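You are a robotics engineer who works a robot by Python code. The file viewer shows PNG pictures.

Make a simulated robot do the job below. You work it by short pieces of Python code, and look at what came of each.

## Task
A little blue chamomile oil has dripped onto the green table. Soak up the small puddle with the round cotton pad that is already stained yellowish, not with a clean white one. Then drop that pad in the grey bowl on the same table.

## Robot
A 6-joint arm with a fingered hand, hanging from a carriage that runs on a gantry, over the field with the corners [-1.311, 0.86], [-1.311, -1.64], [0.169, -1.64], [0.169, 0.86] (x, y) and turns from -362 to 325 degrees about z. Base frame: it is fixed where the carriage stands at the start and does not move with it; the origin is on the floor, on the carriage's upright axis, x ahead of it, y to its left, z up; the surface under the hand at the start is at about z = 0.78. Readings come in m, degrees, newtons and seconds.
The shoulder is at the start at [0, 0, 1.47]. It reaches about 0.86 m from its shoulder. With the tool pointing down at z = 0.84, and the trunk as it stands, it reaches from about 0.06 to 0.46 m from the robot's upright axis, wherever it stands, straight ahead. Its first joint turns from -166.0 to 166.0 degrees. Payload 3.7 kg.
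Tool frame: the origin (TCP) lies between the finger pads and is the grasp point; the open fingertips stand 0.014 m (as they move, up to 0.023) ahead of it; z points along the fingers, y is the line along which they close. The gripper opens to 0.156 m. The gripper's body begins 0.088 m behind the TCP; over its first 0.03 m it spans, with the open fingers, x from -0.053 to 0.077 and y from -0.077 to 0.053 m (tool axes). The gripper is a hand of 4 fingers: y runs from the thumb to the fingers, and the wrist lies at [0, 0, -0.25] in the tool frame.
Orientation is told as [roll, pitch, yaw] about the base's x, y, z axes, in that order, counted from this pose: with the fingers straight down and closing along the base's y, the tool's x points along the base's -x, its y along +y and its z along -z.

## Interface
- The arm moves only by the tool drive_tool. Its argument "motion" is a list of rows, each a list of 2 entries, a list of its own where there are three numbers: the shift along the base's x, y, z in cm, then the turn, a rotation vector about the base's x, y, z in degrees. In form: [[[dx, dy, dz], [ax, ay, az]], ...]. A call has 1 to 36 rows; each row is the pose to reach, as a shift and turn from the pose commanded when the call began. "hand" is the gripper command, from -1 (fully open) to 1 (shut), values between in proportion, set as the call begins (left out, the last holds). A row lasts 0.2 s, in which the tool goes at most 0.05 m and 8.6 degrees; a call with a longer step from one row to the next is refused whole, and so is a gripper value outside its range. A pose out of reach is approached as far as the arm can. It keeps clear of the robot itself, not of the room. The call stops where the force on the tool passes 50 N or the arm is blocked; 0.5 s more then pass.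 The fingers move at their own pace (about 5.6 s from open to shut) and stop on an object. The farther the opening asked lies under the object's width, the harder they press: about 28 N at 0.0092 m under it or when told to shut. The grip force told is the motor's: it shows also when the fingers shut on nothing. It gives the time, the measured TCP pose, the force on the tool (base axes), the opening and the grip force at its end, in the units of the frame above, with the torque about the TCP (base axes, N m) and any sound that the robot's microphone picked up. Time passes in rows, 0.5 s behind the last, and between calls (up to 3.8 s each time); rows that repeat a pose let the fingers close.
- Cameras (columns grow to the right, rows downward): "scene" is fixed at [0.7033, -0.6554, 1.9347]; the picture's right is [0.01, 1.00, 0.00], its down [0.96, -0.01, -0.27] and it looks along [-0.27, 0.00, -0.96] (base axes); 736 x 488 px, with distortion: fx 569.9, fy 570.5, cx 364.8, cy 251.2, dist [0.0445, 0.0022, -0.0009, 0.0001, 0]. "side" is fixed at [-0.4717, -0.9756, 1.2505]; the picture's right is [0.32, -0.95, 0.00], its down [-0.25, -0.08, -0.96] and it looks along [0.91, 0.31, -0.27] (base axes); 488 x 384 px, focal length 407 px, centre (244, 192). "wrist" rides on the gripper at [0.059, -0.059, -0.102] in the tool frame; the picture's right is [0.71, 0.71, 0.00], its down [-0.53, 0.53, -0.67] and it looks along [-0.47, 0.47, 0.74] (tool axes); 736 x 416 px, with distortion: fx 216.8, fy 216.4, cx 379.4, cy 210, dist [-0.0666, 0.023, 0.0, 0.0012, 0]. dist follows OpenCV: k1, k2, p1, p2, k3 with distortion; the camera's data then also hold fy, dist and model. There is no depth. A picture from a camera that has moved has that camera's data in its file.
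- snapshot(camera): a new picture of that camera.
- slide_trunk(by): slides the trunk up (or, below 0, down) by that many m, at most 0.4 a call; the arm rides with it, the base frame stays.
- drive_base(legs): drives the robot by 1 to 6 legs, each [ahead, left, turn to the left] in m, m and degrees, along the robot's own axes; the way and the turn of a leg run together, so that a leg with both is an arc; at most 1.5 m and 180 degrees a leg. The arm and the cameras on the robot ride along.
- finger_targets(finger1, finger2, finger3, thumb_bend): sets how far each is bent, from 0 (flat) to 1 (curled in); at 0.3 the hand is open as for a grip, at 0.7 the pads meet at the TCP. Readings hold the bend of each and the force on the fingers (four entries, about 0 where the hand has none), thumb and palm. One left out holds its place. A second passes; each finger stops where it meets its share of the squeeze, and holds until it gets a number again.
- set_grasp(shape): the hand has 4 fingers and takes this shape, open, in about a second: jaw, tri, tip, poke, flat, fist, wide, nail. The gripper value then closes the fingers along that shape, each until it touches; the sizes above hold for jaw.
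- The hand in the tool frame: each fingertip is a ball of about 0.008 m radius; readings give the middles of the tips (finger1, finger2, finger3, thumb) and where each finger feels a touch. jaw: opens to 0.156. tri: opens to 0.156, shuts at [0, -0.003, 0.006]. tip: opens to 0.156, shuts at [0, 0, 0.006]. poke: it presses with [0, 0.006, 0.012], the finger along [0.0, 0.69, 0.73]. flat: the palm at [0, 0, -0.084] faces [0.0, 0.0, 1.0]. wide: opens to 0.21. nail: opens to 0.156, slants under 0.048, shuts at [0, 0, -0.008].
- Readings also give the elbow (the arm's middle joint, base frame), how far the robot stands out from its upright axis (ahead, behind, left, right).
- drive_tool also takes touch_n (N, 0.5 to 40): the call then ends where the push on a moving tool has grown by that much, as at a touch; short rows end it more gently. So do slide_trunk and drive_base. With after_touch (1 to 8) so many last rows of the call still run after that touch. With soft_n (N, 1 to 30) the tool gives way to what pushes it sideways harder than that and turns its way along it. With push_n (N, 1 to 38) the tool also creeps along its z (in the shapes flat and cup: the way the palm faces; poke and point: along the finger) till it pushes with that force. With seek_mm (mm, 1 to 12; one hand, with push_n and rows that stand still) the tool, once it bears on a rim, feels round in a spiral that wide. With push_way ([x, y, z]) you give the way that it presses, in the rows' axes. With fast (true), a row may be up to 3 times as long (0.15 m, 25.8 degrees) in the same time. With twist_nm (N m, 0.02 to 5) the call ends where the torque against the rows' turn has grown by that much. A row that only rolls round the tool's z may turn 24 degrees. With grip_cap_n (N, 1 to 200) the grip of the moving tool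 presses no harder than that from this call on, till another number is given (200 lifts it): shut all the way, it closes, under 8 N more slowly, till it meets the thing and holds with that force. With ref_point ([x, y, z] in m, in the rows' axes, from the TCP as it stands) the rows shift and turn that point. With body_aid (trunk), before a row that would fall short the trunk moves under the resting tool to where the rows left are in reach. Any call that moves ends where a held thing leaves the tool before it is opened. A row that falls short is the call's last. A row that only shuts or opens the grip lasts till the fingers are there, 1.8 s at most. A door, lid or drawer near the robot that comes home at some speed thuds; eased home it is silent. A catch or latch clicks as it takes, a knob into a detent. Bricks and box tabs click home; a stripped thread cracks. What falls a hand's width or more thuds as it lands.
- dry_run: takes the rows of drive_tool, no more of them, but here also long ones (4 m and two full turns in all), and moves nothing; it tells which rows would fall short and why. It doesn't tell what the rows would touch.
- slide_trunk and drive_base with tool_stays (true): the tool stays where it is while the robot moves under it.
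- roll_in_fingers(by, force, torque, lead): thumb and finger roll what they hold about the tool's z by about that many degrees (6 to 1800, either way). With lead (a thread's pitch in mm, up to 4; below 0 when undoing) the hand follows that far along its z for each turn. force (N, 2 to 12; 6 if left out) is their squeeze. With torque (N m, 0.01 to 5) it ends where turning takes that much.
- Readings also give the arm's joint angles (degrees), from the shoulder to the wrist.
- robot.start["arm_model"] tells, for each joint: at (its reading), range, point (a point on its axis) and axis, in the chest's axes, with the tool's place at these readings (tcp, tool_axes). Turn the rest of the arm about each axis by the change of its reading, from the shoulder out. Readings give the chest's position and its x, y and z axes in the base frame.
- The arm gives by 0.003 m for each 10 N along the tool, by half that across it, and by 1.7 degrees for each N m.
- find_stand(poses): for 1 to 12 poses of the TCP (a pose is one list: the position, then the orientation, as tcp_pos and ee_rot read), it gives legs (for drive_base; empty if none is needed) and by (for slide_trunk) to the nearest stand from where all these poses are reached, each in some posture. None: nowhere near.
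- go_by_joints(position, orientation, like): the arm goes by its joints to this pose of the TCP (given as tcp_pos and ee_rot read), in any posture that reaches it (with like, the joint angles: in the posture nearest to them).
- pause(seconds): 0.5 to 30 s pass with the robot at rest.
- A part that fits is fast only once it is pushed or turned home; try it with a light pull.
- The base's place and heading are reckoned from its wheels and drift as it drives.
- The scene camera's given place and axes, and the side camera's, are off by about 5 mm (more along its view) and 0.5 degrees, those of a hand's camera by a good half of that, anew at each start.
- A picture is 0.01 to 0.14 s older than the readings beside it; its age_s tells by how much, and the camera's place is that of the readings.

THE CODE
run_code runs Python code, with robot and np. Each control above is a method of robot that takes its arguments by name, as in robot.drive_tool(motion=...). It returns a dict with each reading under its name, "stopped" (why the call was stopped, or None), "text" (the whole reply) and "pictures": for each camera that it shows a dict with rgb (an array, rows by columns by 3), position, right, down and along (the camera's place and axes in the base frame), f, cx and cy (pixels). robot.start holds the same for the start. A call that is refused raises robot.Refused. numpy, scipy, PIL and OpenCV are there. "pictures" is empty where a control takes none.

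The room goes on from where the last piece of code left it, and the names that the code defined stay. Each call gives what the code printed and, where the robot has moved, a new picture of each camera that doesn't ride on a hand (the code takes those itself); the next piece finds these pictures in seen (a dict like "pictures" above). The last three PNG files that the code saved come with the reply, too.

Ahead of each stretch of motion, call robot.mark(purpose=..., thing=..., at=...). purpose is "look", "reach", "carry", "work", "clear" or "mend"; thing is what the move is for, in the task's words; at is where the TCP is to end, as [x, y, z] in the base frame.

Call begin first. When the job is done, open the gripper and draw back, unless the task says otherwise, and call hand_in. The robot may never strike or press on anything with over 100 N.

Request:
begin()

```text
The code runs in /workdir/runs/start0.
clock: 0.0
tcp_pos: [0.333, -0.3705, 1.052]
ee_rot: [0.0, 0.0, 0.1]
ft_force: [-0.1, -0.9, -0.1]
ft_torque: [-0.03, -0.01, 0.0]
gripper_width: 0.1561
finger_force: 0.1
shape: jaw
bend: [0.3, 0.3, 0.3, 0.3]
finger forces: [0.0, 0.1, 0.0, 0.0, 0.0, 0.1]
fingertips: [[0.0857, -0.0001, 0.0062], [-0.0006, 0.0857, 0.0062], [-0.0858, 0.0002, 0.0057], [0.0002, -0.0862, 0.0055]]
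joint angles: [48.0, 39.0, 0.0, 74.6, 0.0, -113.6, -138.0]
elbow: [0.1615, -0.1795, 1.2284]
trunk travel left (down, up): [-0.537, 0.142]
robot x, y, heading: [0.0008, 0.004, 0.1]
stands out: [0.428, 0.094, 0.094, 0.465]
chest position: [-0.0003, -0.0002, 1.471]
chest axes: [[1.0, 0.0, 0.0], [0.0, 1.0, 0.0], [0.0, 0.0, 1.0]]
at 0 s; pictures: scene, side
```

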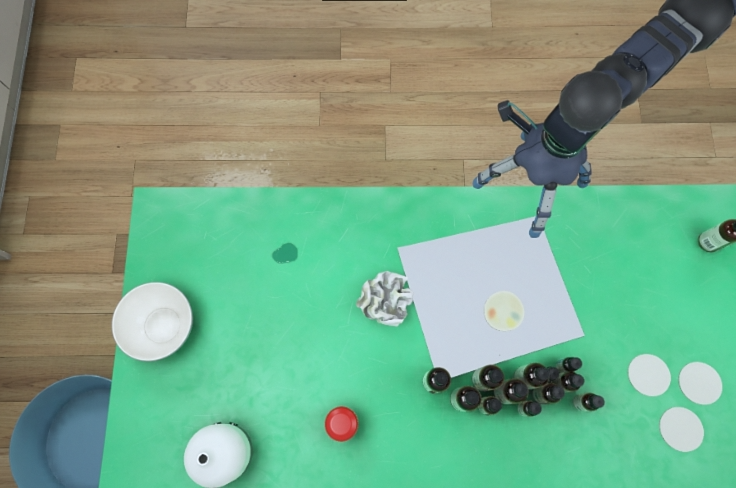

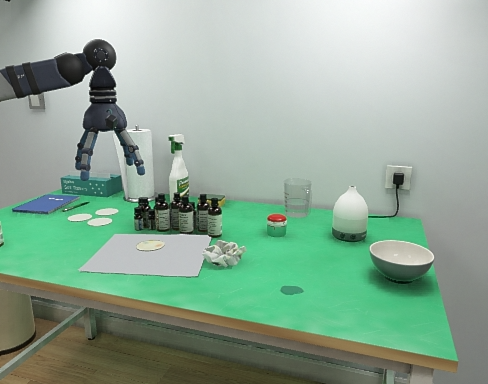

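```python
import cv2, json
from PIL import Image
S=robot.start
print(S.keys())
print(S['text'])
print(S['arm_model'])
for k,p in S['pictures'].items():
    print(k,{a:b for a,b in p.items() if a!='rgb'})
def crop(rgb,box,s,name):
    im=Image.fromarray(rgb).crop(box); im=im.resize((im.width*s,im.height*s),Image.BICUBIC); im.save(name)
crop(S['pictures']['scene']['rgb'],(340,190,620,430),4,'a.png')
crop(S['pictures']['side']['rgb'],(60,180,330,310),5,'b.png')
r=robot.snapshot(camera='wrist')
print({a:b for a,b in r['pictures']['wrist'].items() if a!='rgb'})
crop(r['pictures']['wrist']['rgb'],(0,0,736,416),2,'c.png')
w0=r['pictures']['wrist']
```

```text
dict_keys(['stopped', 'text', 'clock', 'tcp_pos', 'ee_rot', 'ft_force', 'ft_torque', 'gripper_width', 'finger_force', 'shape', 'bend', 'finger forces', 'fingertips', 'joint angles', 'elbow', 'trunk travel left (down, up)', 'robot x, y, heading', 'stands out', 'chest position', 'chest axes', 'pictures', 'arm_model'])
clock: 0.0
tcp_pos: [0.333, -0.3705, 1.052]
ee_rot: [0.0, 0.0, 0.1]
ft_force: [-0.1, -0.9, -0.1]
ft_torque: [-0.03, -0.01, 0.0]
gripper_width: 0.1561
finger_force: 0.1
shape: jaw
bend: [0.3, 0.3, 0.3, 0.3]
finger forces: [0.0, 0.1, 0.0, 0.0, 0.0, 0.1]
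fingertips: [[0.0857, -0.0001, 0.0062], [-0.0006, 0.0857, 0.0062], [-0.0858, 0.0002, 0.0057], [0.0002, -0.0862, 0.0055]]
joint angles: [48.0, 39.0, 0.0, 74.6, 0.0, -113.6, -138.0]
elbow: [0.1615, -0.1795, 1.2284]
trunk travel left (down, up): [-0.537, 0.142]
robot x, y, heading: [0.0008, 0.004, 0.1]
stands out: [0.428, 0.094, 0.094, 0.465]
chest position: [-0.0003, -0.0002, 1.471]
chest axes: [[1.0, 0.0, 0.0], [0.0, 1.0, 0.0], [0.0, 0.0, 1.0]]
{'at': [47.99, 38.95, 0.0, 74.6, 0.01, -113.56, -138.0], 'range': [[-164.0, 164.0], [-66.0, 124.0], [0.0, 0.0], [2.0, 147.0], [-84.0, 84.0], [-115.0, 115.0], [-172.0, 172.0]], 'point': [[0.0, 0.0, 0.0984], [0.0, 0.0, 0.0], [0.0428, -0.0476, -0.0792], [0.1611, -0.1788, -0.2418], [0.2885, -0.3203, -0.1971], [0.3334, -0.3702, -0.1679], [0.3334, -0.3702, -0.2379]], 'axis': [[0.0, 0.0, -1.0], [-0.743, -0.6693, 0.0], [0.0, 0.0, 0.0], [-0.743, -0.6693, 0.0], [0.2675, -0.2969, -0.9167], [-0.7431, -0.6691, -0.0001], [0.0, 0.0001, -1.0]], 'slides': [False, False, False, False, False, False, False], 'tcp': [0.3334, -0.3701, -0.4182], 'tool_axes': [[-1.0, -0.0001, 0.0], [-0.0001, 1.0, 0.0001], [0.0, 0.0001, -1.0]]}
scene {'position': array([ 0.7033, -0.6554,  1.9347]), 'right': array([0.0058, 1.    , 0.    ]), 'down': array([ 0.9623, -0.0056, -0.2718]), 'along': array([-0.2718,  0.0016, -0.9624]), 'f': 569.9, 'cx': 364.8, 'cy': 251.2, 'fy': 570.5, 'dist': array([ 0.0445,  0.0022, -0.0009,  0.0001,  0.    ]), 'model': 'radial', 'age_s': 0.103}
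wrist {'position': array([ 0.2747, -0.43  ,  1.153 ]), 'right': array([-0.7068,  0.7075, -0.0016]), 'down': array([0.5254, 0.5263, 0.6686]), 'along': array([ 0.4738,  0.4717, -0.7436]), 'f': 216.8, 'cx': 379.4, 'cy': 210.0, 'fy': 216.4, 'dist': array([-0.0666,  0.023 ,  0.    ,  0.0012,  0.    ]), 'model': 'radial', 'age_s': 0.108}
side {'position': array([-0.4717, -0.9756,  1.2505]), 'right': array([ 0.3164, -0.9486,  0.    ]), 'down': array([-0.2514, -0.0839, -0.9643]), 'along': array([ 0.9147,  0.3051, -0.265 ]), 'f': 407.3, 'cx': 244.0, 'cy': 192.0, 'age_s': 0.106}
{'position': array([ 0.2747, -0.43  ,  1.153 ]), 'right': array([-0.7068,  0.7075, -0.0016]), 'down': array([0.5254, 0.5263, 0.6686]), 'along': array([ 0.4738,  0.4717, -0.7436]), 'f': 216.8, 'cx': 379.4, 'cy': 210.0, 'fy': 216.4, 'dist': array([-0.0666,  0.023 ,  0.    ,  0.0012,  0.    ]), 'model': 'radial', 'age_s': 0.108}
at 0 s; pictures: a.png, b.png, c.png
```

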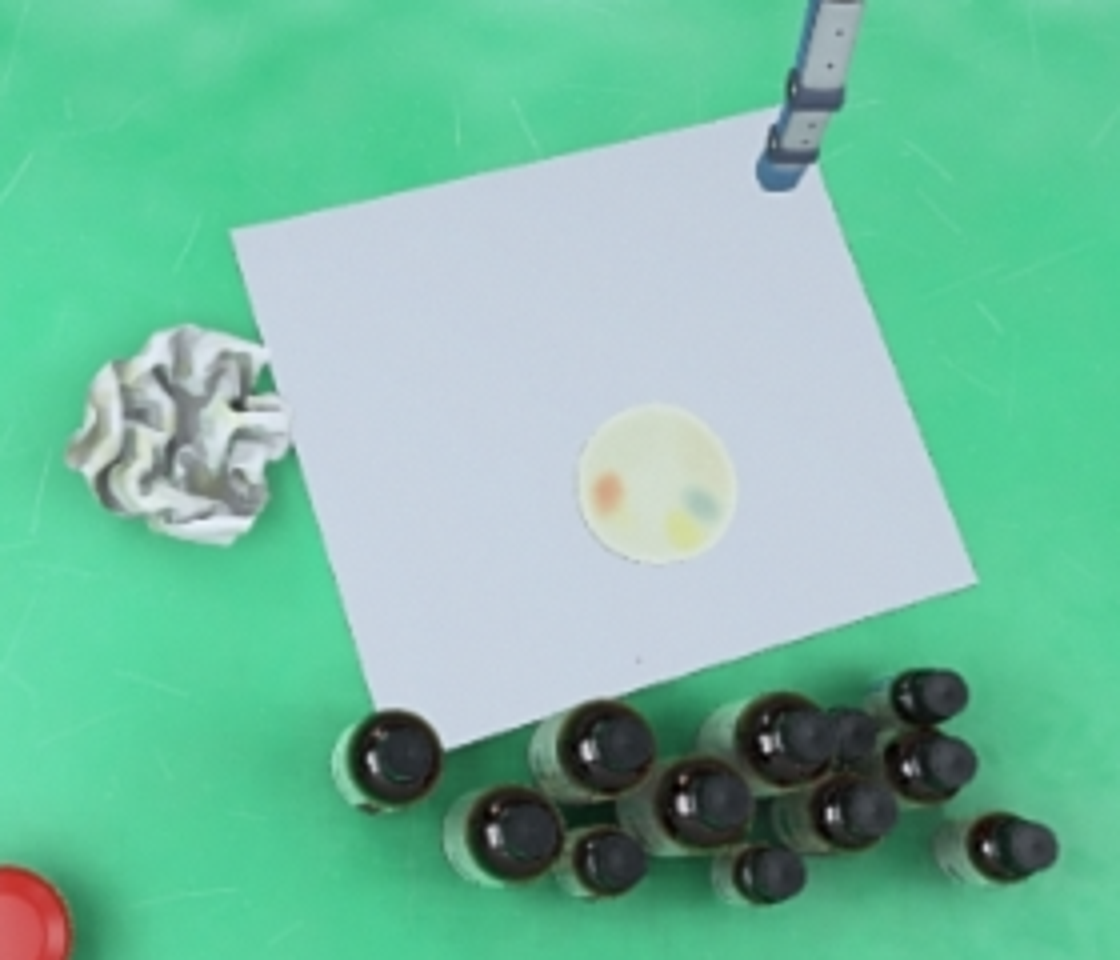

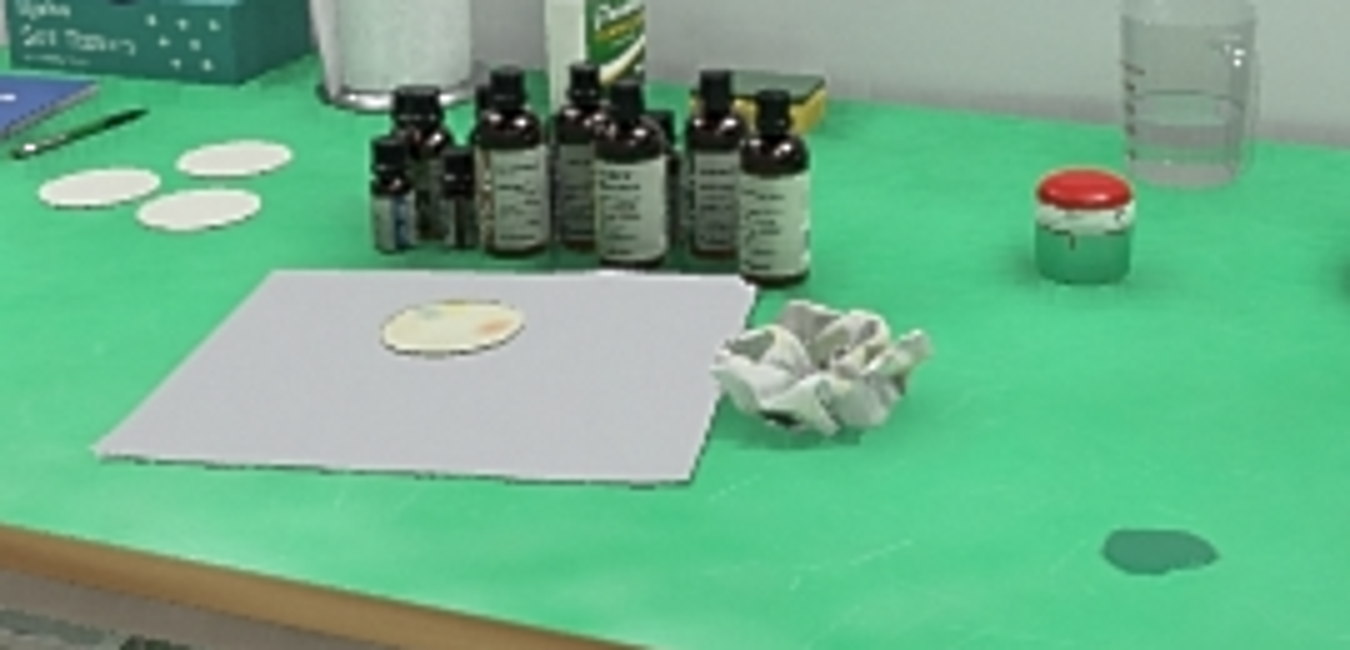

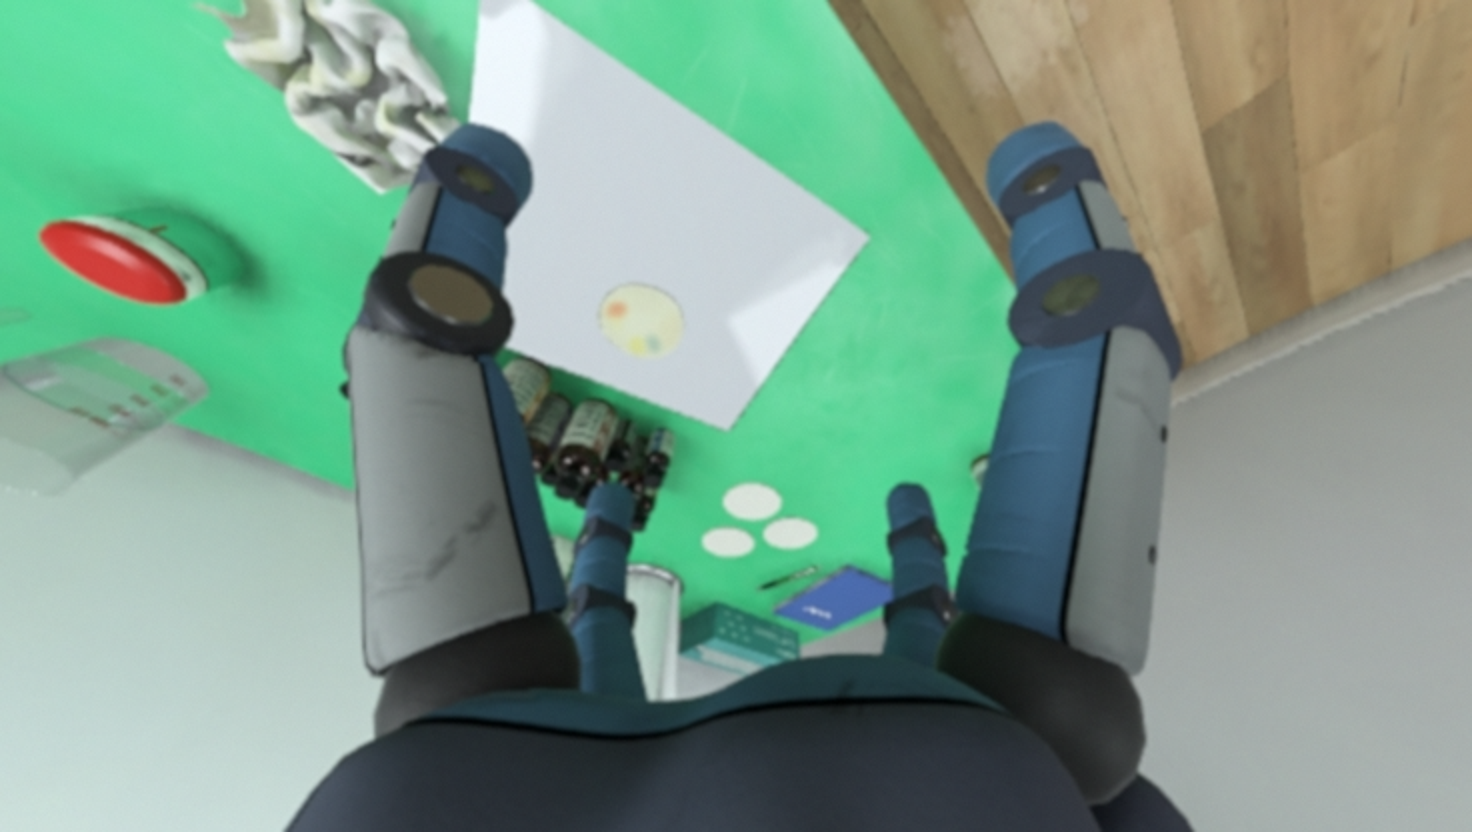

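```python
def ray(p,u,v):
    K=np.array([[p['f'],0,p['cx']],[0,p.get('fy',p['f']),p['cy']],[0,0,1.]])
    d=np.array(p.get('dist',np.zeros(5)),float)
    xy=cv2.undistortPointsIter(np.array([[[u,v]]],float),K,d,None,None,(3,100,1e-9))[0,0]
    r=np.array(p['along'])+xy[0]*np.array(p['right'])+xy[1]*np.array(p['down'])
    return np.array(p['position']),r/np.linalg.norm(r)
def onz(p,u,v,z):
    o,r=ray(p,u,v); return o+r*(z-o[2])/r[2]
def tri(*obs):
    A=np.zeros((3,3));b=np.zeros(3)
    rs=[ray(*o) for o in obs]
    for o,r in rs:
        M=np.eye(3)-np.outer(r,r);A+=M;b+=M@o
    x=np.linalg.solve(A,b)
    return x,[round(float(np.linalg.norm(np.cross(x-o,r))),4) for o,r in rs]
def proj(p,X):
    X=np.atleast_2d(X)-np.array(p['position'])
    c=np.stack([X@np.array(p['right']),X@np.array(p['down']),X@np.array(p['along'])],1)
    K=np.array([[p['f'],0,p['cx']],[0,p.get('fy',p['f']),p['cy']],[0,0,1.]])
    d=np.array(p.get('dist',np.zeros(5)),float)
    return cv2.projectPoints(c,np.zeros(3),np.zeros(3),K,d)[0][:,0]
np.set_printoptions(precision=4,suppress=True)
sc=S['pictures']['scene'];sd=S['pictures']['side']
A=lambda x,y:(sc,340+x/4-.5,190+y/4-.5)
B=lambda x,y:(sd,60+x/5-.5,180+y/5-.5)
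C=lambda x,y:(w0,x/2-.5,y/2-.5)
print('pad',tri(A(658,483),B(453,327),C(641,320)),tri(A(658,483),B(453,327)),tri(A(658,483),C(641,320)))
print('corner1',tri(A(978,582),B(274,271),C(731,429)))
print('corner2',tri(A(231,231),B(690,482)))
print('corner3',tri(B(95,453),C(869,237)))
print('puddle',tri((sc,285,253),B(1159,551)))
print('white',tri((sc,649.5,375),B(199,210),C(752,501)),tri((sc,700.5,383),B(100,188),C(790,533)))
for z in (.78,.77):
  print(z,'pad',[onz(*A(*q),z) for q in [(658,483),(579,483),(737,483),(658,403),(658,563)]])
  print(onz(*C(641,320),z),onz(*B(453,327),z))
  print('puddle',[onz(sc,*q,z) for q in [(285,253),(272,255),(298,252),(288,242),(283,263)]])
print('bottle caps',tri(A(403,757),B(772,93)),tri(A(622,750),B(626,84)),tri(A(812,742),B(507,72)))
print('bowl rim',tri((sc,152,321),(sd,402,252)))
crop(sc['rgb'],(90,220,330,400),5,'a.png')
crop(sd['rgb'],(260,170,460,310),6,'b.png')
crop(w0['rgb'],(270,120,370,200),10,'c.png')
```

```text
pad (array([ 0.5009, -0.3659,  0.7806]), [0.0053, 0.0062, 0.0013]) (array([ 0.5014, -0.3651,  0.7807]), [0.0057, 0.0057]) (array([ 0.5032, -0.3677,  0.7753]), [0.0014, 0.0014])
corner1 (array([ 0.5499, -0.2065,  0.7767]), [0.0074, 0.0065, 0.0019])
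corner2 (array([ 0.3669, -0.5799,  0.7805]), [0.0055, 0.0055])
corner3 (array([ 0.2976, -0.2751,  0.7816]), [0.0021, 0.0021])
puddle (array([ 0.3784, -0.8153,  0.7783]), [0.0063, 0.0063])
white (array([ 0.6292, -0.0907,  0.7781]), [0.0057, 0.0074, 0.002]) (array([0.6441, 0.0042, 0.7788]), [0.006, 0.0072, 0.0015])
0.78 pad [array([ 0.5039, -0.3703,  0.78  ]), array([ 0.5038, -0.4104,  0.78  ]), array([ 0.5041, -0.3303,  0.78  ]), array([ 0.4624, -0.3673,  0.78  ]), array([ 0.5446, -0.3733,  0.78  ])]
[ 0.5007 -0.367   0.78  ] [ 0.5038 -0.3572  0.78  ]
puddle [array([ 0.3802, -0.8212,  0.78  ]), array([ 0.3844, -0.8483,  0.78  ]), array([ 0.3781, -0.794 ,  0.78  ]), array([ 0.3561, -0.8157,  0.78  ]), array([ 0.4018, -0.8247,  0.78  ])]
0.77 pad [array([ 0.5022, -0.3678,  0.77  ]), array([ 0.502 , -0.4083,  0.77  ]), array([ 0.5023, -0.3275,  0.77  ]), array([ 0.4603, -0.3648,  0.77  ]), array([ 0.5432, -0.3709,  0.77  ])]
[ 0.5067 -0.3653  0.77  ] [ 0.5245 -0.3441  0.77  ]
puddle [array([ 0.3774, -0.8227,  0.77  ]), array([ 0.3816, -0.85  ,  0.77  ]), array([ 0.3753, -0.7952,  0.77  ]), array([ 0.3531, -0.817 ,  0.77  ]), array([ 0.3992, -0.8262,  0.77  ])]
bottle caps (array([ 0.6435, -0.5141,  0.8992]), [0.0077, 0.0077]) (array([ 0.6401, -0.4164,  0.8964]), [0.008, 0.008]) (array([ 0.6368, -0.3332,  0.8975]), [0.0074, 0.0074])
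bowl rim (array([ 0.5314, -1.0556,  0.8441]), [0.0049, 0.0049])
at 0 s; pictures: a.png, b.png, c.png
```

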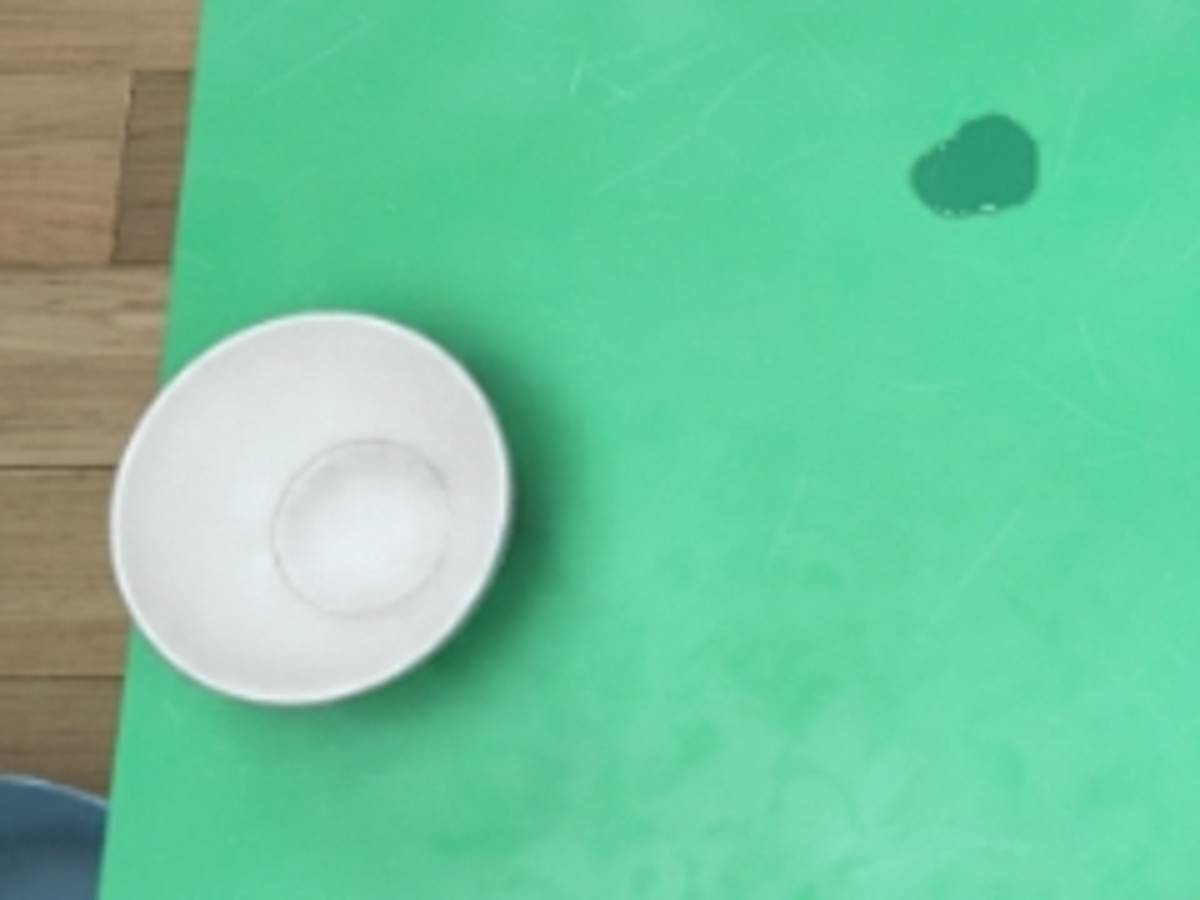

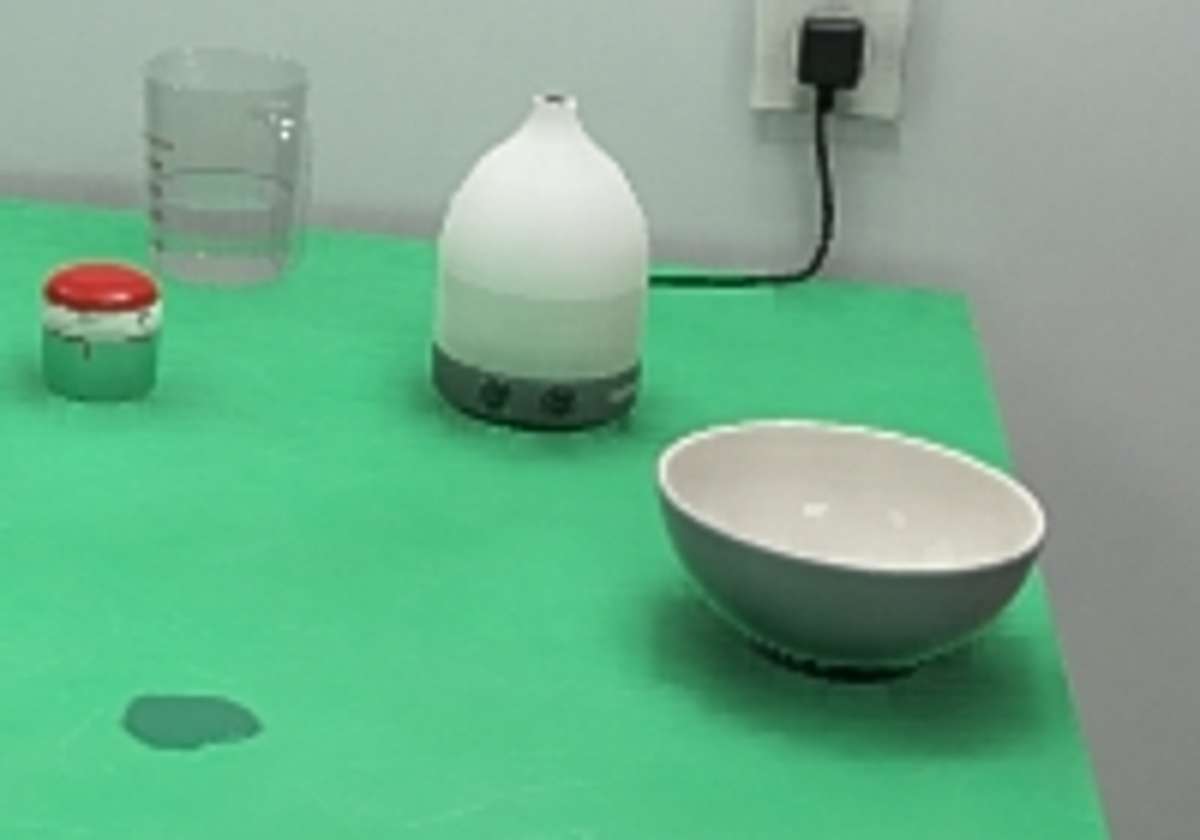

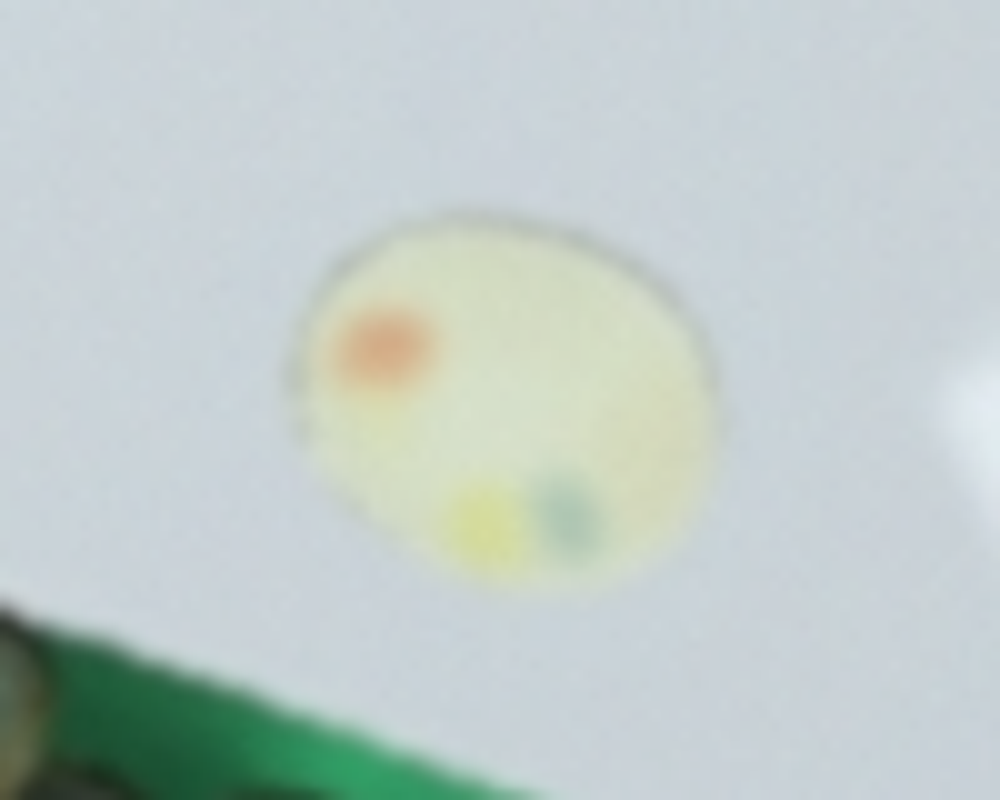

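```python
print(robot.find_stand(poses=[[0.502,-0.367,0.795,0,0,70],[0.436,-0.61,0.88,0,0,40],[0.379,-0.819,0.795,0,0,10]])['text'])
print(robot.find_stand(poses=[[0.502,-0.367,0.795,0,0,70],[0.436,-0.61,0.88,0,0,40],[0.379,-0.819,0.795,0,0,10],[0.531,-1.058,0.87,0,0,0]])['text'])
print('tissue',tri(A(182,435),B(822,358)), [onz(*A(*q),0.80) for q in [(68,450),(293,420),(185,325),(225,545)]])
print('small bottle',tri(A(943,697),B(392,140)),onz(*A(893,703),0.78))
print('diffuser',tri((sc,203,459),(sd,352,186)))
print('cam px',proj(sc,w0['position']), onz(sc,500,104,1.16))
from scipy.spatial.transform import Rotation as Rot
R0=np.diag([-1.,1,-1])
def Rtool(r): return Rot.from_euler('xyz',r['ee_rot'],degrees=True).as_matrix()@R0
def tipsW(r): return np.array(r['tcp_pos'])+np.array(r['fingertips'])@Rtool(r).T
def overlay(p,pts,box,s,name):
    im=np.array(Image.fromarray(p['rgb']).crop(box).resize(((box[2]-box[0])*s,(box[3]-box[1])*s),Image.BICUBIC))
    for u,v in proj(p,np.array(pts,float)):
        cv2.drawMarker(im,(int((u+.5-box[0])*s),int((v+.5-box[1])*s)),(255,0,0),cv2.MARKER_CROSS,12,1)
    Image.fromarray(im).save(name)
T=tipsW(S)
overlay(sc,list(T)+[w0['position']],(450,80,630,260),5,'a.png')
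overlay(sd,list(T)+[w0['position']],(50,80,170,200),7,'b.png')
overlay(w0,T,(0,0,736,416),2,'c.png')
```

```text
legs: None
by: None
legs: None
by: None
tissue (array([ 0.4804, -0.6074,  0.8039]), [0.0064, 0.0064]) [array([ 0.4891, -0.6709,  0.8   ]), array([ 0.4744, -0.557 ,  0.8   ]), array([ 0.4247, -0.6108,  0.8   ]), array([ 0.5375, -0.5927,  0.8   ])]
small bottle (array([ 0.614 , -0.258 ,  0.8513]), [0.0061, 0.0061]) [ 0.614  -0.2629  0.78  ]
diffuser (array([ 0.772 , -0.9134,  0.941 ]), [0.006, 0.006])
cam px [[511.8186 118.2826]] [ 0.2545 -0.4481  1.16  ]
at 0 s; pictures: scene, side, a.png, b.png, c.png
```

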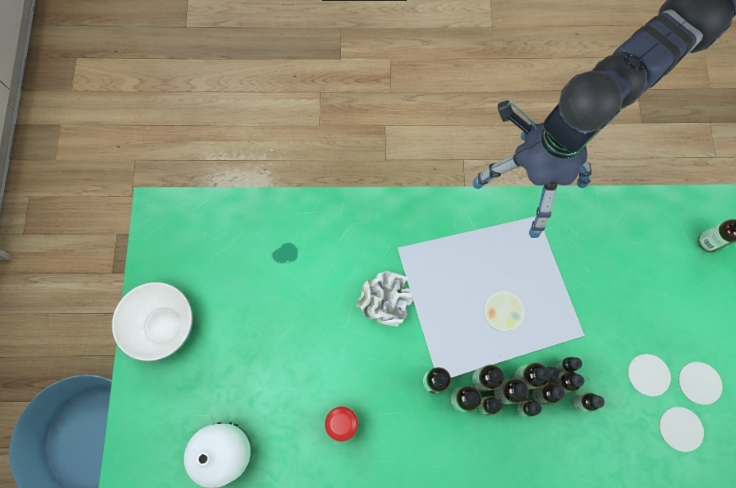

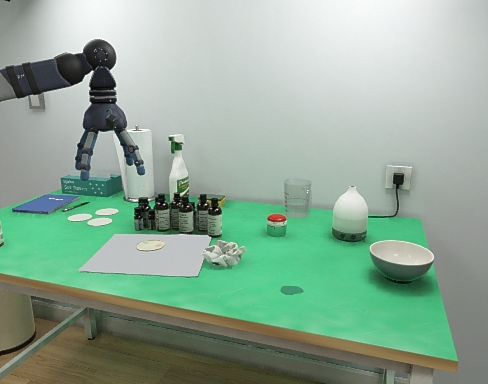

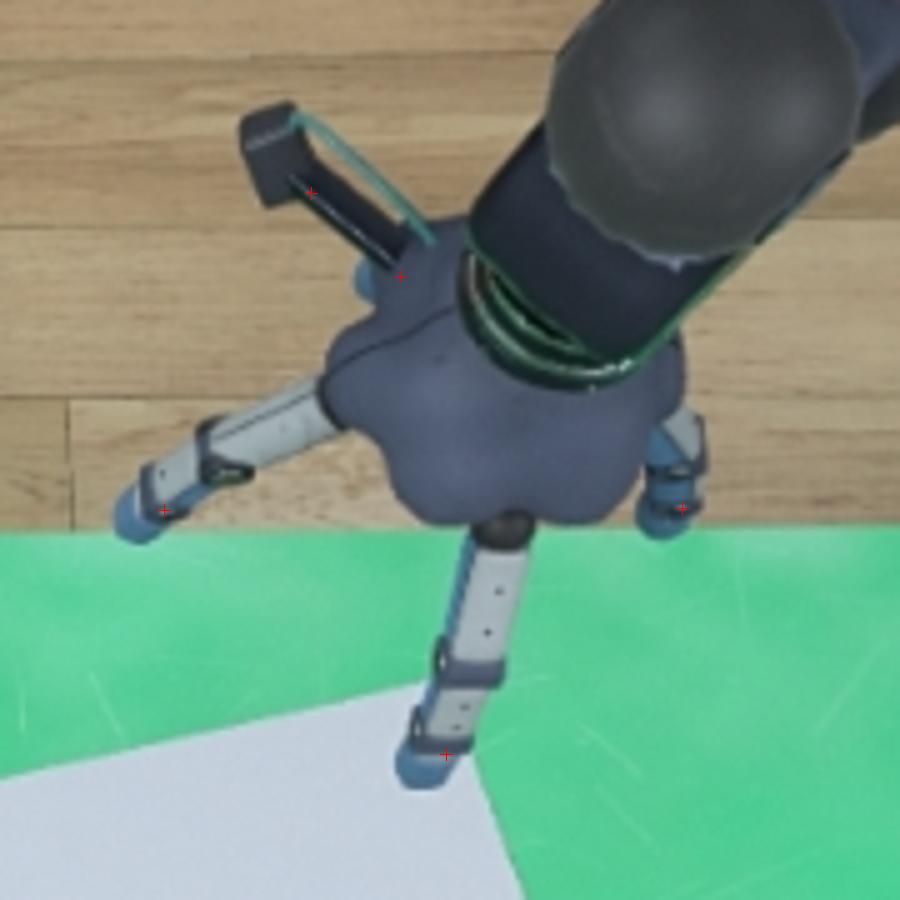

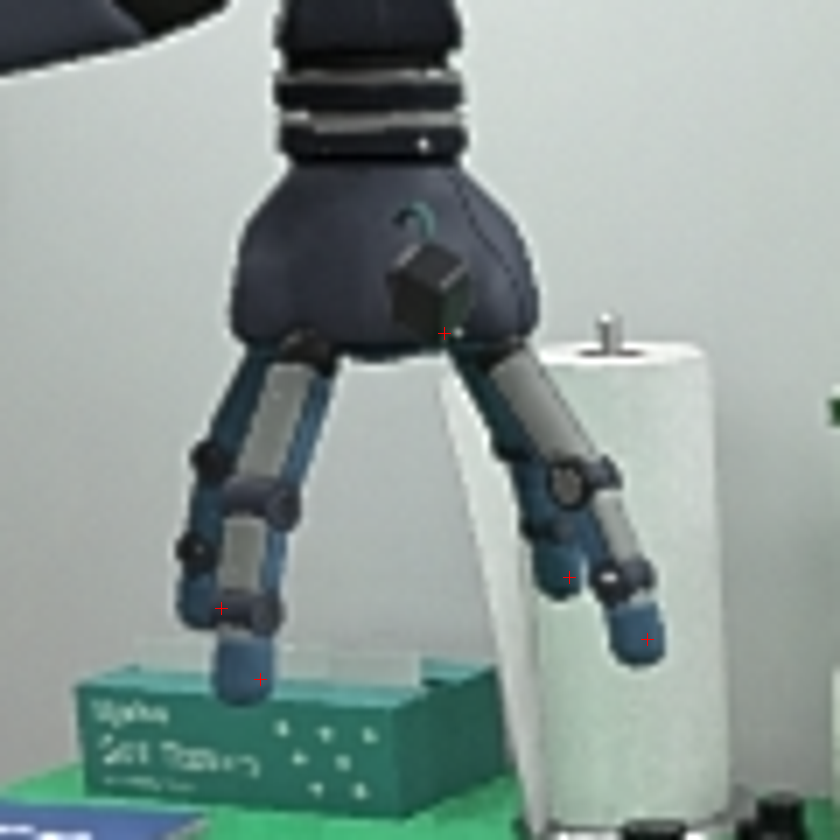

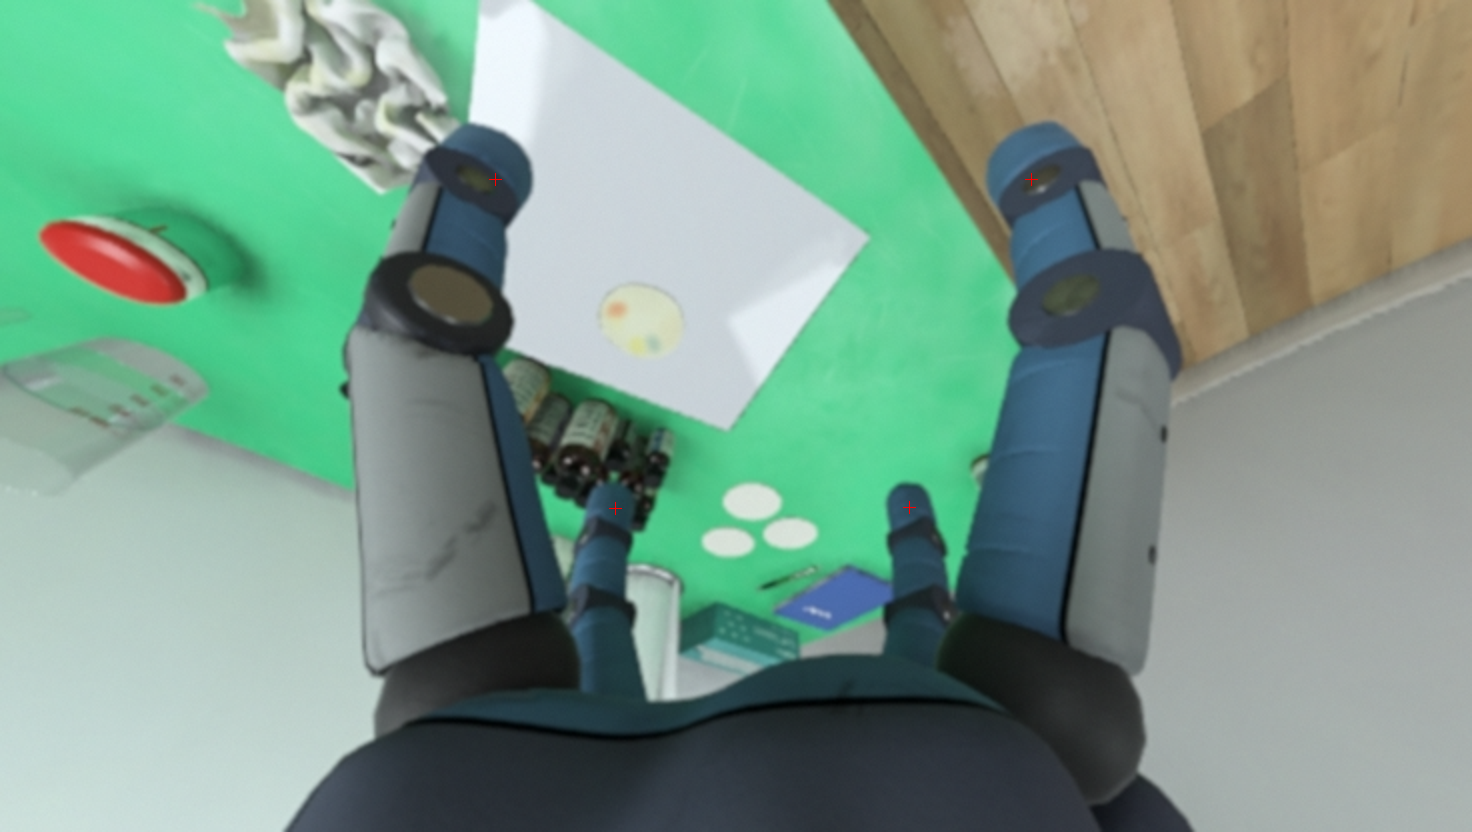

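```python
from scipy.optimize import least_squares
def adj(p,d):
    q=dict(p); M=np.stack([p['right'],p['down'],p['along']],1)
    M2=M@Rot.from_rotvec(d[3:]).as_matrix()
    q['position']=np.array(p['position'])+M@d[:3]; q['right'],q['down'],q['along']=M2.T
    return q
a5=lambda x,y:(450+x/5-.5,80+y/5-.5); b7=lambda x,y:(50+x/7-.5,80+y/7-.5)
# tips: finger1(-x), finger2(+y), finger3(+x), thumb(-y)
known=[(0,T[1],a5(662,514)),(0,T[2],a5(421,763)),(0,T[3],a5(139,518)),(0,T[0],a5(379,281)),
       (1,T[0],b7(243,676)),(1,T[1],b7(204,603)),(1,T[2],b7(558,574)),(1,T[3],b7(637,638)),
       (2,T[1],C(908,505)[1:]),(2,T[2],C(611,505)[1:]),(2,T[0],C(1030,176)[1:]),(2,T[3],C(490,177)[1:])]
free=[[(0,A(658,483)[1:]),(1,B(453,327)[1:]),(2,C(641,320)[1:])],
      [(0,A(978,582)[1:]),(1,B(274,271)[1:]),(2,C(731,429)[1:])],
      [(0,A(231,231)[1:]),(1,B(690,482)[1:])],
      [(1,B(95,453)[1:]),(2,C(869,237)[1:])],
      [(0,(285,253)),(1,B(1159,551)[1:])],
      [(0,(649.5,375)),(1,B(199,210)[1:]),(2,C(752,501)[1:])],
      [(0,(700.5,383)),(1,B(100,188)[1:]),(2,C(790,533)[1:])]]
dz=[.002,0,0,0,0,.002,.002]
cams=[sc,sd,w0]
X0=np.array([tri(*[(cams[c],*uv) for c,uv in f])[0][:2] for f in free])
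def res(x):
    cs=[adj(cams[i],x[6*i:6*i+6]) for i in range(3)]
    out=[]
    for c,X,uv in known: out+=list((proj(cs[c],X)[0]-uv)/(0.6 if c<2 else 1.5))
    for i,f in enumerate(free):
        for c,uv in f: out+=list((proj(cs[c],[*x[19+2*i:21+2*i],x[18]+dz[i]])[0]-uv)/0.6)
    for i,s in enumerate([1,1,.6]):
        out+=list(x[6*i:6*i+3]/(np.array([.004,.004,.008])*s))+list(x[6*i+3:6*i+6]/(np.radians(.45)*s))
    return np.array(out)
sol=least_squares(res,np.r_[np.zeros(18),.78,X0.ravel()],x_scale=.01,diff_step=None)
x=sol.x;print(np.round(res(x),1));print(x[:18].reshape(3,6),x[18],x[19:].reshape(-1,2))
Dsc,Dsd,Dw=x[:18].reshape(3,6)
scC,sdC=adj(sc,Dsc),adj(sd,Dsd)
print('bowl rim',tri((scC,90+312/5-.5,220+508/5-.5),(sdC,260+852/6-.5,170+495/6-.5)),'bottom',onz(scC,90+360/5-.5,220+528/5-.5,0.787))
for ps in ([[0.502,-0.367,0.795,0,0,70]],[[0.502,-0.367,0.795,0,0,70],[0.379,-0.819,0.795,0,0,10]],[[0.502,-0.367,0.795,0,0,70],[0.436,-0.61,0.86,0,0,40],[0.379,-0.819,0.795,0,0,10]]):
    print(robot.find_stand(poses=ps)['text'])
AM=S['arm_model']
def fk(q):
    Rr=np.eye(3);t=np.zeros(3)
    for i in range(7):
        ax=np.array(AM['axis'][i]); p=np.array(AM['point'][i])
        Ri=Rot.from_rotvec(ax*np.radians(q[i]-AM['at'][i])).as_matrix()
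        t=t+Rr@(p-Ri@p);Rr=Rr@Ri
    return Rr@np.array(AM['tcp'])+t,Rr@R0
def ik(base,hd,tz,pos,rpy):
    Rb=Rot.from_euler('z',hd,degrees=True).as_matrix()
    p=Rb.T@(np.array(pos)-[*base,tz]);Rw=Rb.T@Rot.from_euler('xyz',rpy,degrees=True).as_matrix()@R0
    def f(q):
        a,b=fk(q);return np.r_[a-p,.2*Rot.from_matrix(b@Rw.T).as_rotvec()]
    s=least_squares(f,AM['at']);return np.round(s.x,0),round(float(np.linalg.norm(s.fun)),4)
for tz in (1.365,1.375):
  for pos,yaw in [([.501,-.362,.79],70),([.501,-.362,.87],70),([.44,-.6,.87],40),([.378,-.812,.86],10),([.378,-.812,.79],10)]:
    print(tz,pos,ik((.04,-.55),70,tz,pos,[0,0,yaw]))
```

```text
[-0.6  0.4  1.  -0.5  0.7 -0.1 -0.   0.4  0.6 -0.   0.7  0.5 -0.1 -0.1
 -0.4 -0.4 -0.1  0.2  0.7  0.2 -0.  -0.2  0.  -0.5 -1.1  0.5  0.  -0.1
  1.   0.3  0.6 -0.9 -0.1 -0.2 -1.2  0.2 -0.4  0.6 -0.6  0.8 -0.7  0.6
 -0.6  0.   0.1 -0.3  0.2 -0.7 -0.2 -0.1  0.3 -0.4  0.4  0.5  0.1  0.
  0.1 -0.1  0.1 -0.2  1.3 -0.1  0.5  0.3  0.4  0.1  0.   0.1  0.5 -0.1
  0.3  0.1  0.4 -0.   0.1 -1.4 -0.1 -0.3]
[[ 0.0052 -0.0005  0.0043  0.0024  0.0032  0.0006]
 [ 0.0002  0.0004  0.0041 -0.0008  0.0027  0.0009]
 [ 0.0009 -0.0001  0.0003 -0.0064 -0.0005 -0.0013]] 0.7794674482509567 [[ 0.5013 -0.3638]
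 [ 0.55   -0.2055]
 [ 0.3662 -0.5765]
 [ 0.3007 -0.2743]
 [ 0.376  -0.8116]
 [ 0.6292 -0.0902]
 [ 0.6443  0.0046]]
bowl rim (array([ 0.5274, -1.0511,  0.8428]), [0.0001, 0.0001]) bottom [ 0.5267 -1.0518  0.787 ]
legs: [[0.15, -0.15, 0.0]]
by: -0.2
legs: [[0.1658, -0.525, 0.0]]
by: -0.1
legs: [[0.1658, -0.525, 0.0]]
by: -0.1
1.365 [0.501, -0.362, 0.79] (array([  48.,   40.,    0.,   39.,   -0.,  -79., -138.]), 0.0)
1.365 [0.501, -0.362, 0.87] (array([  48.,   36.,   -0.,   63.,   -0.,  -99., -138.]), 0.0)
1.365 [0.44, -0.6, 0.87] (array([  77.,   19.,   -0.,   93.,    0., -112., -137.]), 0.0)
1.365 [0.378, -0.812, 0.86] (array([ 108.,   23.,    0.,   84.,    0., -107., -138.]), 0.0)
1.365 [0.378, -0.812, 0.79] (array([ 108.,   22.,    0.,   70.,    0.,  -92., -138.]), 0.0)
1.375 [0.501, -0.362, 0.79] (array([  48.,   41.,   -0.,   33.,   -0.,  -75., -138.]), 0.0)
1.375 [0.501, -0.362, 0.87] (array([  48.,   36.,   -0.,   60.,    0.,  -97., -138.]), 0.0)
1.375 [0.44, -0.6, 0.87] (array([  77.,   19.,   -0.,   91.,    0., -110., -137.]), 0.0)
1.375 [0.378, -0.812, 0.86] (array([ 108.,   22.,    0.,   83.,    0., -105., -138.]), 0.0)
1.375 [0.378, -0.812, 0.79] (array([ 107.,   22.,   -0.,   68.,    2.,  -90., -139.]), 0.0)
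at 0 s; pictures: scene, side
```

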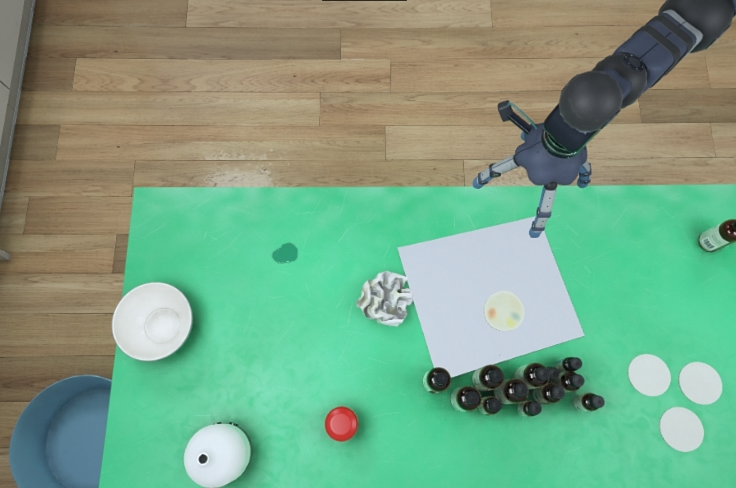

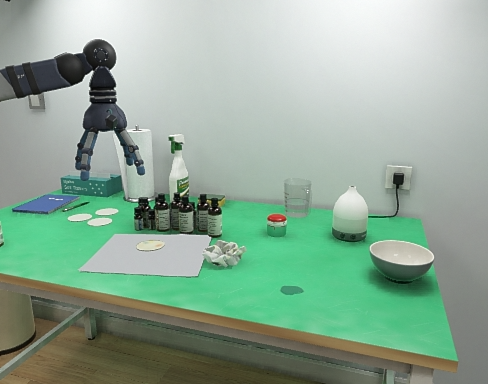

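```python
PAD=np.array([.5013,-.3638,.782]);PUD=np.array([.376,-.8116,.7795]);BOWL=np.array([.527,-1.0515,.843])
robot.mark(purpose='reach',thing='stained cotton pad',at=[.501,-.364,.802])
r=robot.set_grasp(shape='tip');print(r['fingertips'])
th=np.radians(70)
R2=lambda a:np.array([[np.cos(a),-np.sin(a)],[np.sin(a),np.cos(a)]])
disp=np.array([.497,-.364])-R2(th)@[.3334,-.3702]
leg=R2(-th/2)@disp/(np.sin(th/2)/(th/2));print(disp,leg)
r=robot.drive_base(legs=[[float(leg[0]),float(leg[1]),70]]);print(r['text'])
w1=robot.snapshot(camera='wrist')['pictures']['wrist']
overlay(adj(w1,Dw),[PAD,[.55,-.2055,.7795],[.3007,-.2743,.7795],[.3662,-.5765,.7795]],(0,0,736,416),2,'c.png')
```

```text
[[0.112, -0.0005, -0.0094], [-0.0006, 0.0857, 0.0062], [-0.1119, 0.0001, -0.0092], [0.0002, -0.0862, 0.0055]]
[ 0.0351 -0.5507] [-0.3058 -0.5019]
clock: 4.3
tcp_pos: [0.4827, -0.3705, 1.0523]
ee_rot: [0.1, 0.2, 68.6]
ft_force: [0.5, -0.1, -0.2]
ft_torque: [-0.01, -0.03, 0.01]
gripper_width: 0.1556
finger_force: 0.2
shape: tip
bend: [0.03, 0.3, 0.03, 0.3]
finger forces: [0.0, 0.0, 0.1, 0.0, 0.0, 0.0]
fingertips: [[0.1151, -0.0003, -0.0122], [-0.0006, 0.0857, 0.0062], [-0.1157, 0.0004, -0.0121], [0.0002, -0.0862, 0.0055]]
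joint angles: [48.0, 39.0, 0.0, 74.6, 0.0, -113.6, -138.0]
elbow: [0.2435, -0.4611, 1.2268]
trunk travel left (down, up): [-0.537, 0.142]
robot x, y, heading: [0.0139, -0.5463, 68.4]
stands out: [0.459, 0.094, 0.094, 0.465]
chest position: [0.0174, -0.5455, 1.4705]
chest axes: [[0.3636, 0.9315, 0.0001], [-0.9315, 0.3636, 0.0], [0.0, -0.0001, 1.0]]
cut short: leg 1
at 4 s; pictures: scene, side, c.png
```

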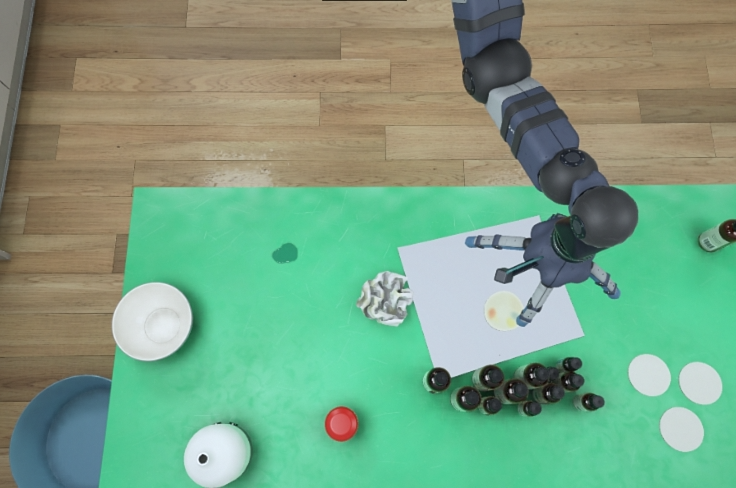

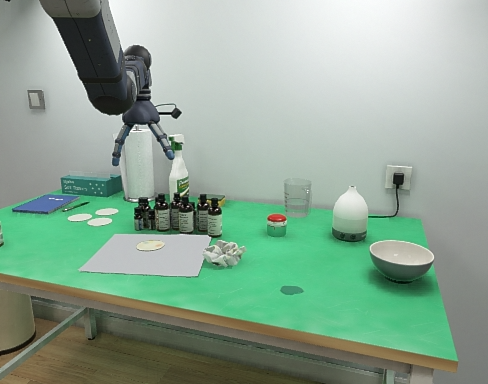

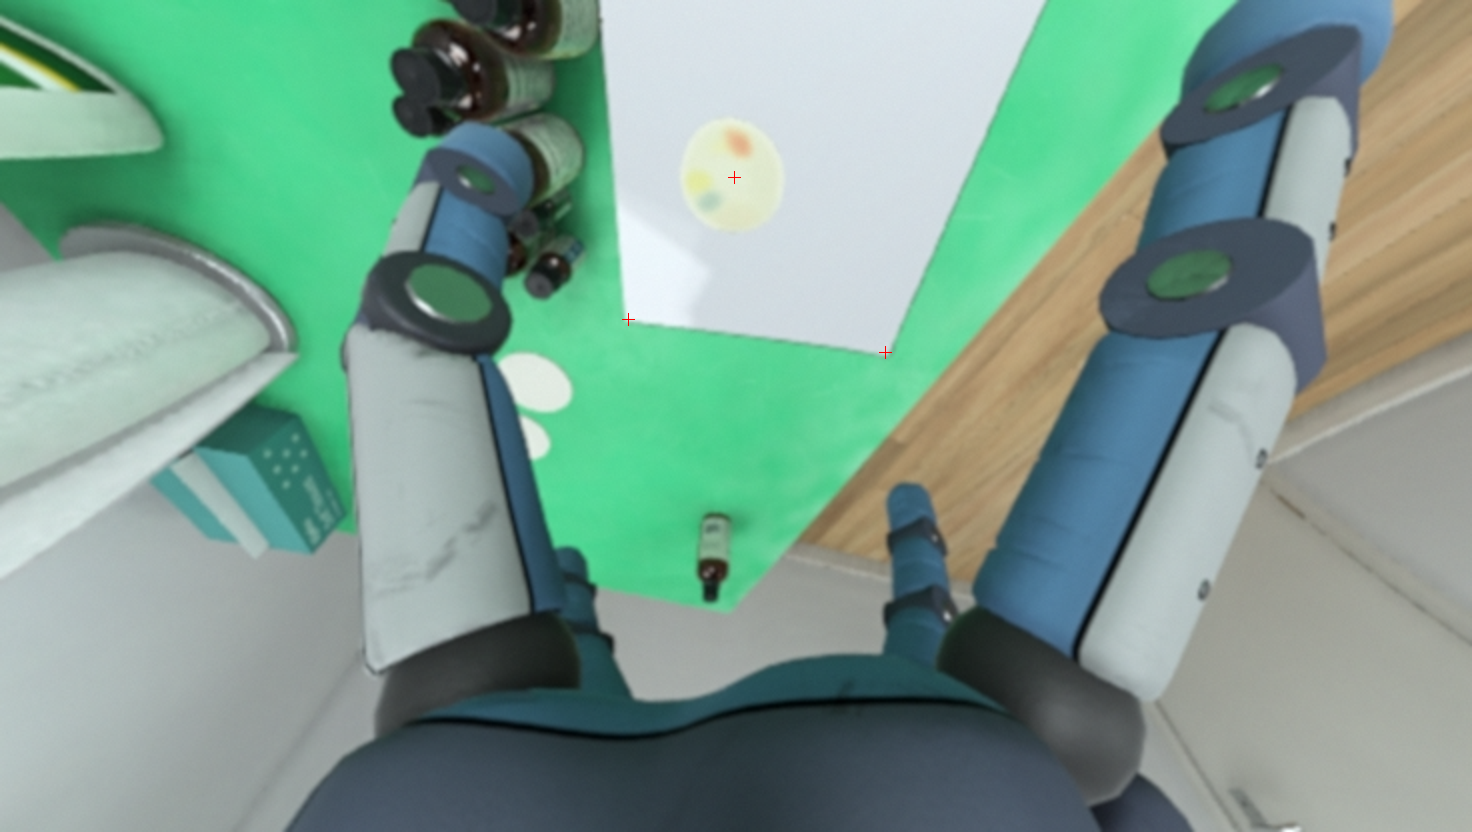

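```python
def line(d,n,rot=(0,0,0),ease=True):
    t=np.arange(1,n+1)/n
    s=(1-np.cos(np.pi*t))/2 if ease else t
    return [[[float(v) for v in np.array(d)*100*k],[float(v) for v in np.array(rot)*k]] for k in s]
hv=lambda w:float(1-2*w/.156)
p=np.array(r['tcp_pos'])
r=robot.drive_tool(motion=line([.5020-p[0],-.3640-p[1],-.08],7),hand=hv(.038));print(r['stopped'],r['tcp_pos'],r['gripper_width'],r['fingertips'])
r=robot.slide_trunk(by=-.135);print(r['text'])
r=robot.snapshot(camera='wrist');w2=r['pictures']['wrist'];print(r['text'])
overlay(adj(w2,Dw),[PAD],(0,0,736,416),2,'c.png')
```

```text
None [0.5016, -0.3634, 0.9719] 0.0658 [[0.1151, -0.0003, -0.0122], [0.0005, 0.036, 0.0075], [-0.1157, 0.0004, -0.0121], [0.0004, -0.0477, 0.0072]]
clock: 8.7
tcp_pos: [0.5028, -0.3635, 0.8369]
ee_rot: [0.1, 0.2, 68.6]
ft_force: [0.2, 0.1, 0.0]
ft_torque: [0.01, 0.03, -0.02]
gripper_width: 0.0378
finger_force: 0.0
shape: tip
bend: [0.01, 0.6, 0.01, 0.61]
finger forces: [0.0, 0.0, 0.0, 0.0, 0.0, 0.0]
fingertips: [[0.1155, -0.0006, -0.0109], [-0.0004, 0.0269, 0.0054], [-0.1145, -0.0003, -0.0105], [-0.0007, -0.0265, 0.0058]]
joint angles: [48.0, 41.5, 0.0, 52.4, 0.1, -94.0, -138.1]
elbow: [0.2526, -0.4609, 1.1062]
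trunk travel left (down, up): [-0.402, 0.277]
robot x, y, heading: [0.0141, -0.5466, 68.4]
stands out: [0.473, 0.094, 0.094, 0.468]
chest position: [0.0172, -0.5476, 1.3342]
chest axes: [[0.3634, 0.9316, 0.0], [-0.9316, 0.3634, 0.0], [0.0, 0.0, 1.0]]
taken
at 9 s; pictures: scene, side, c.png
```

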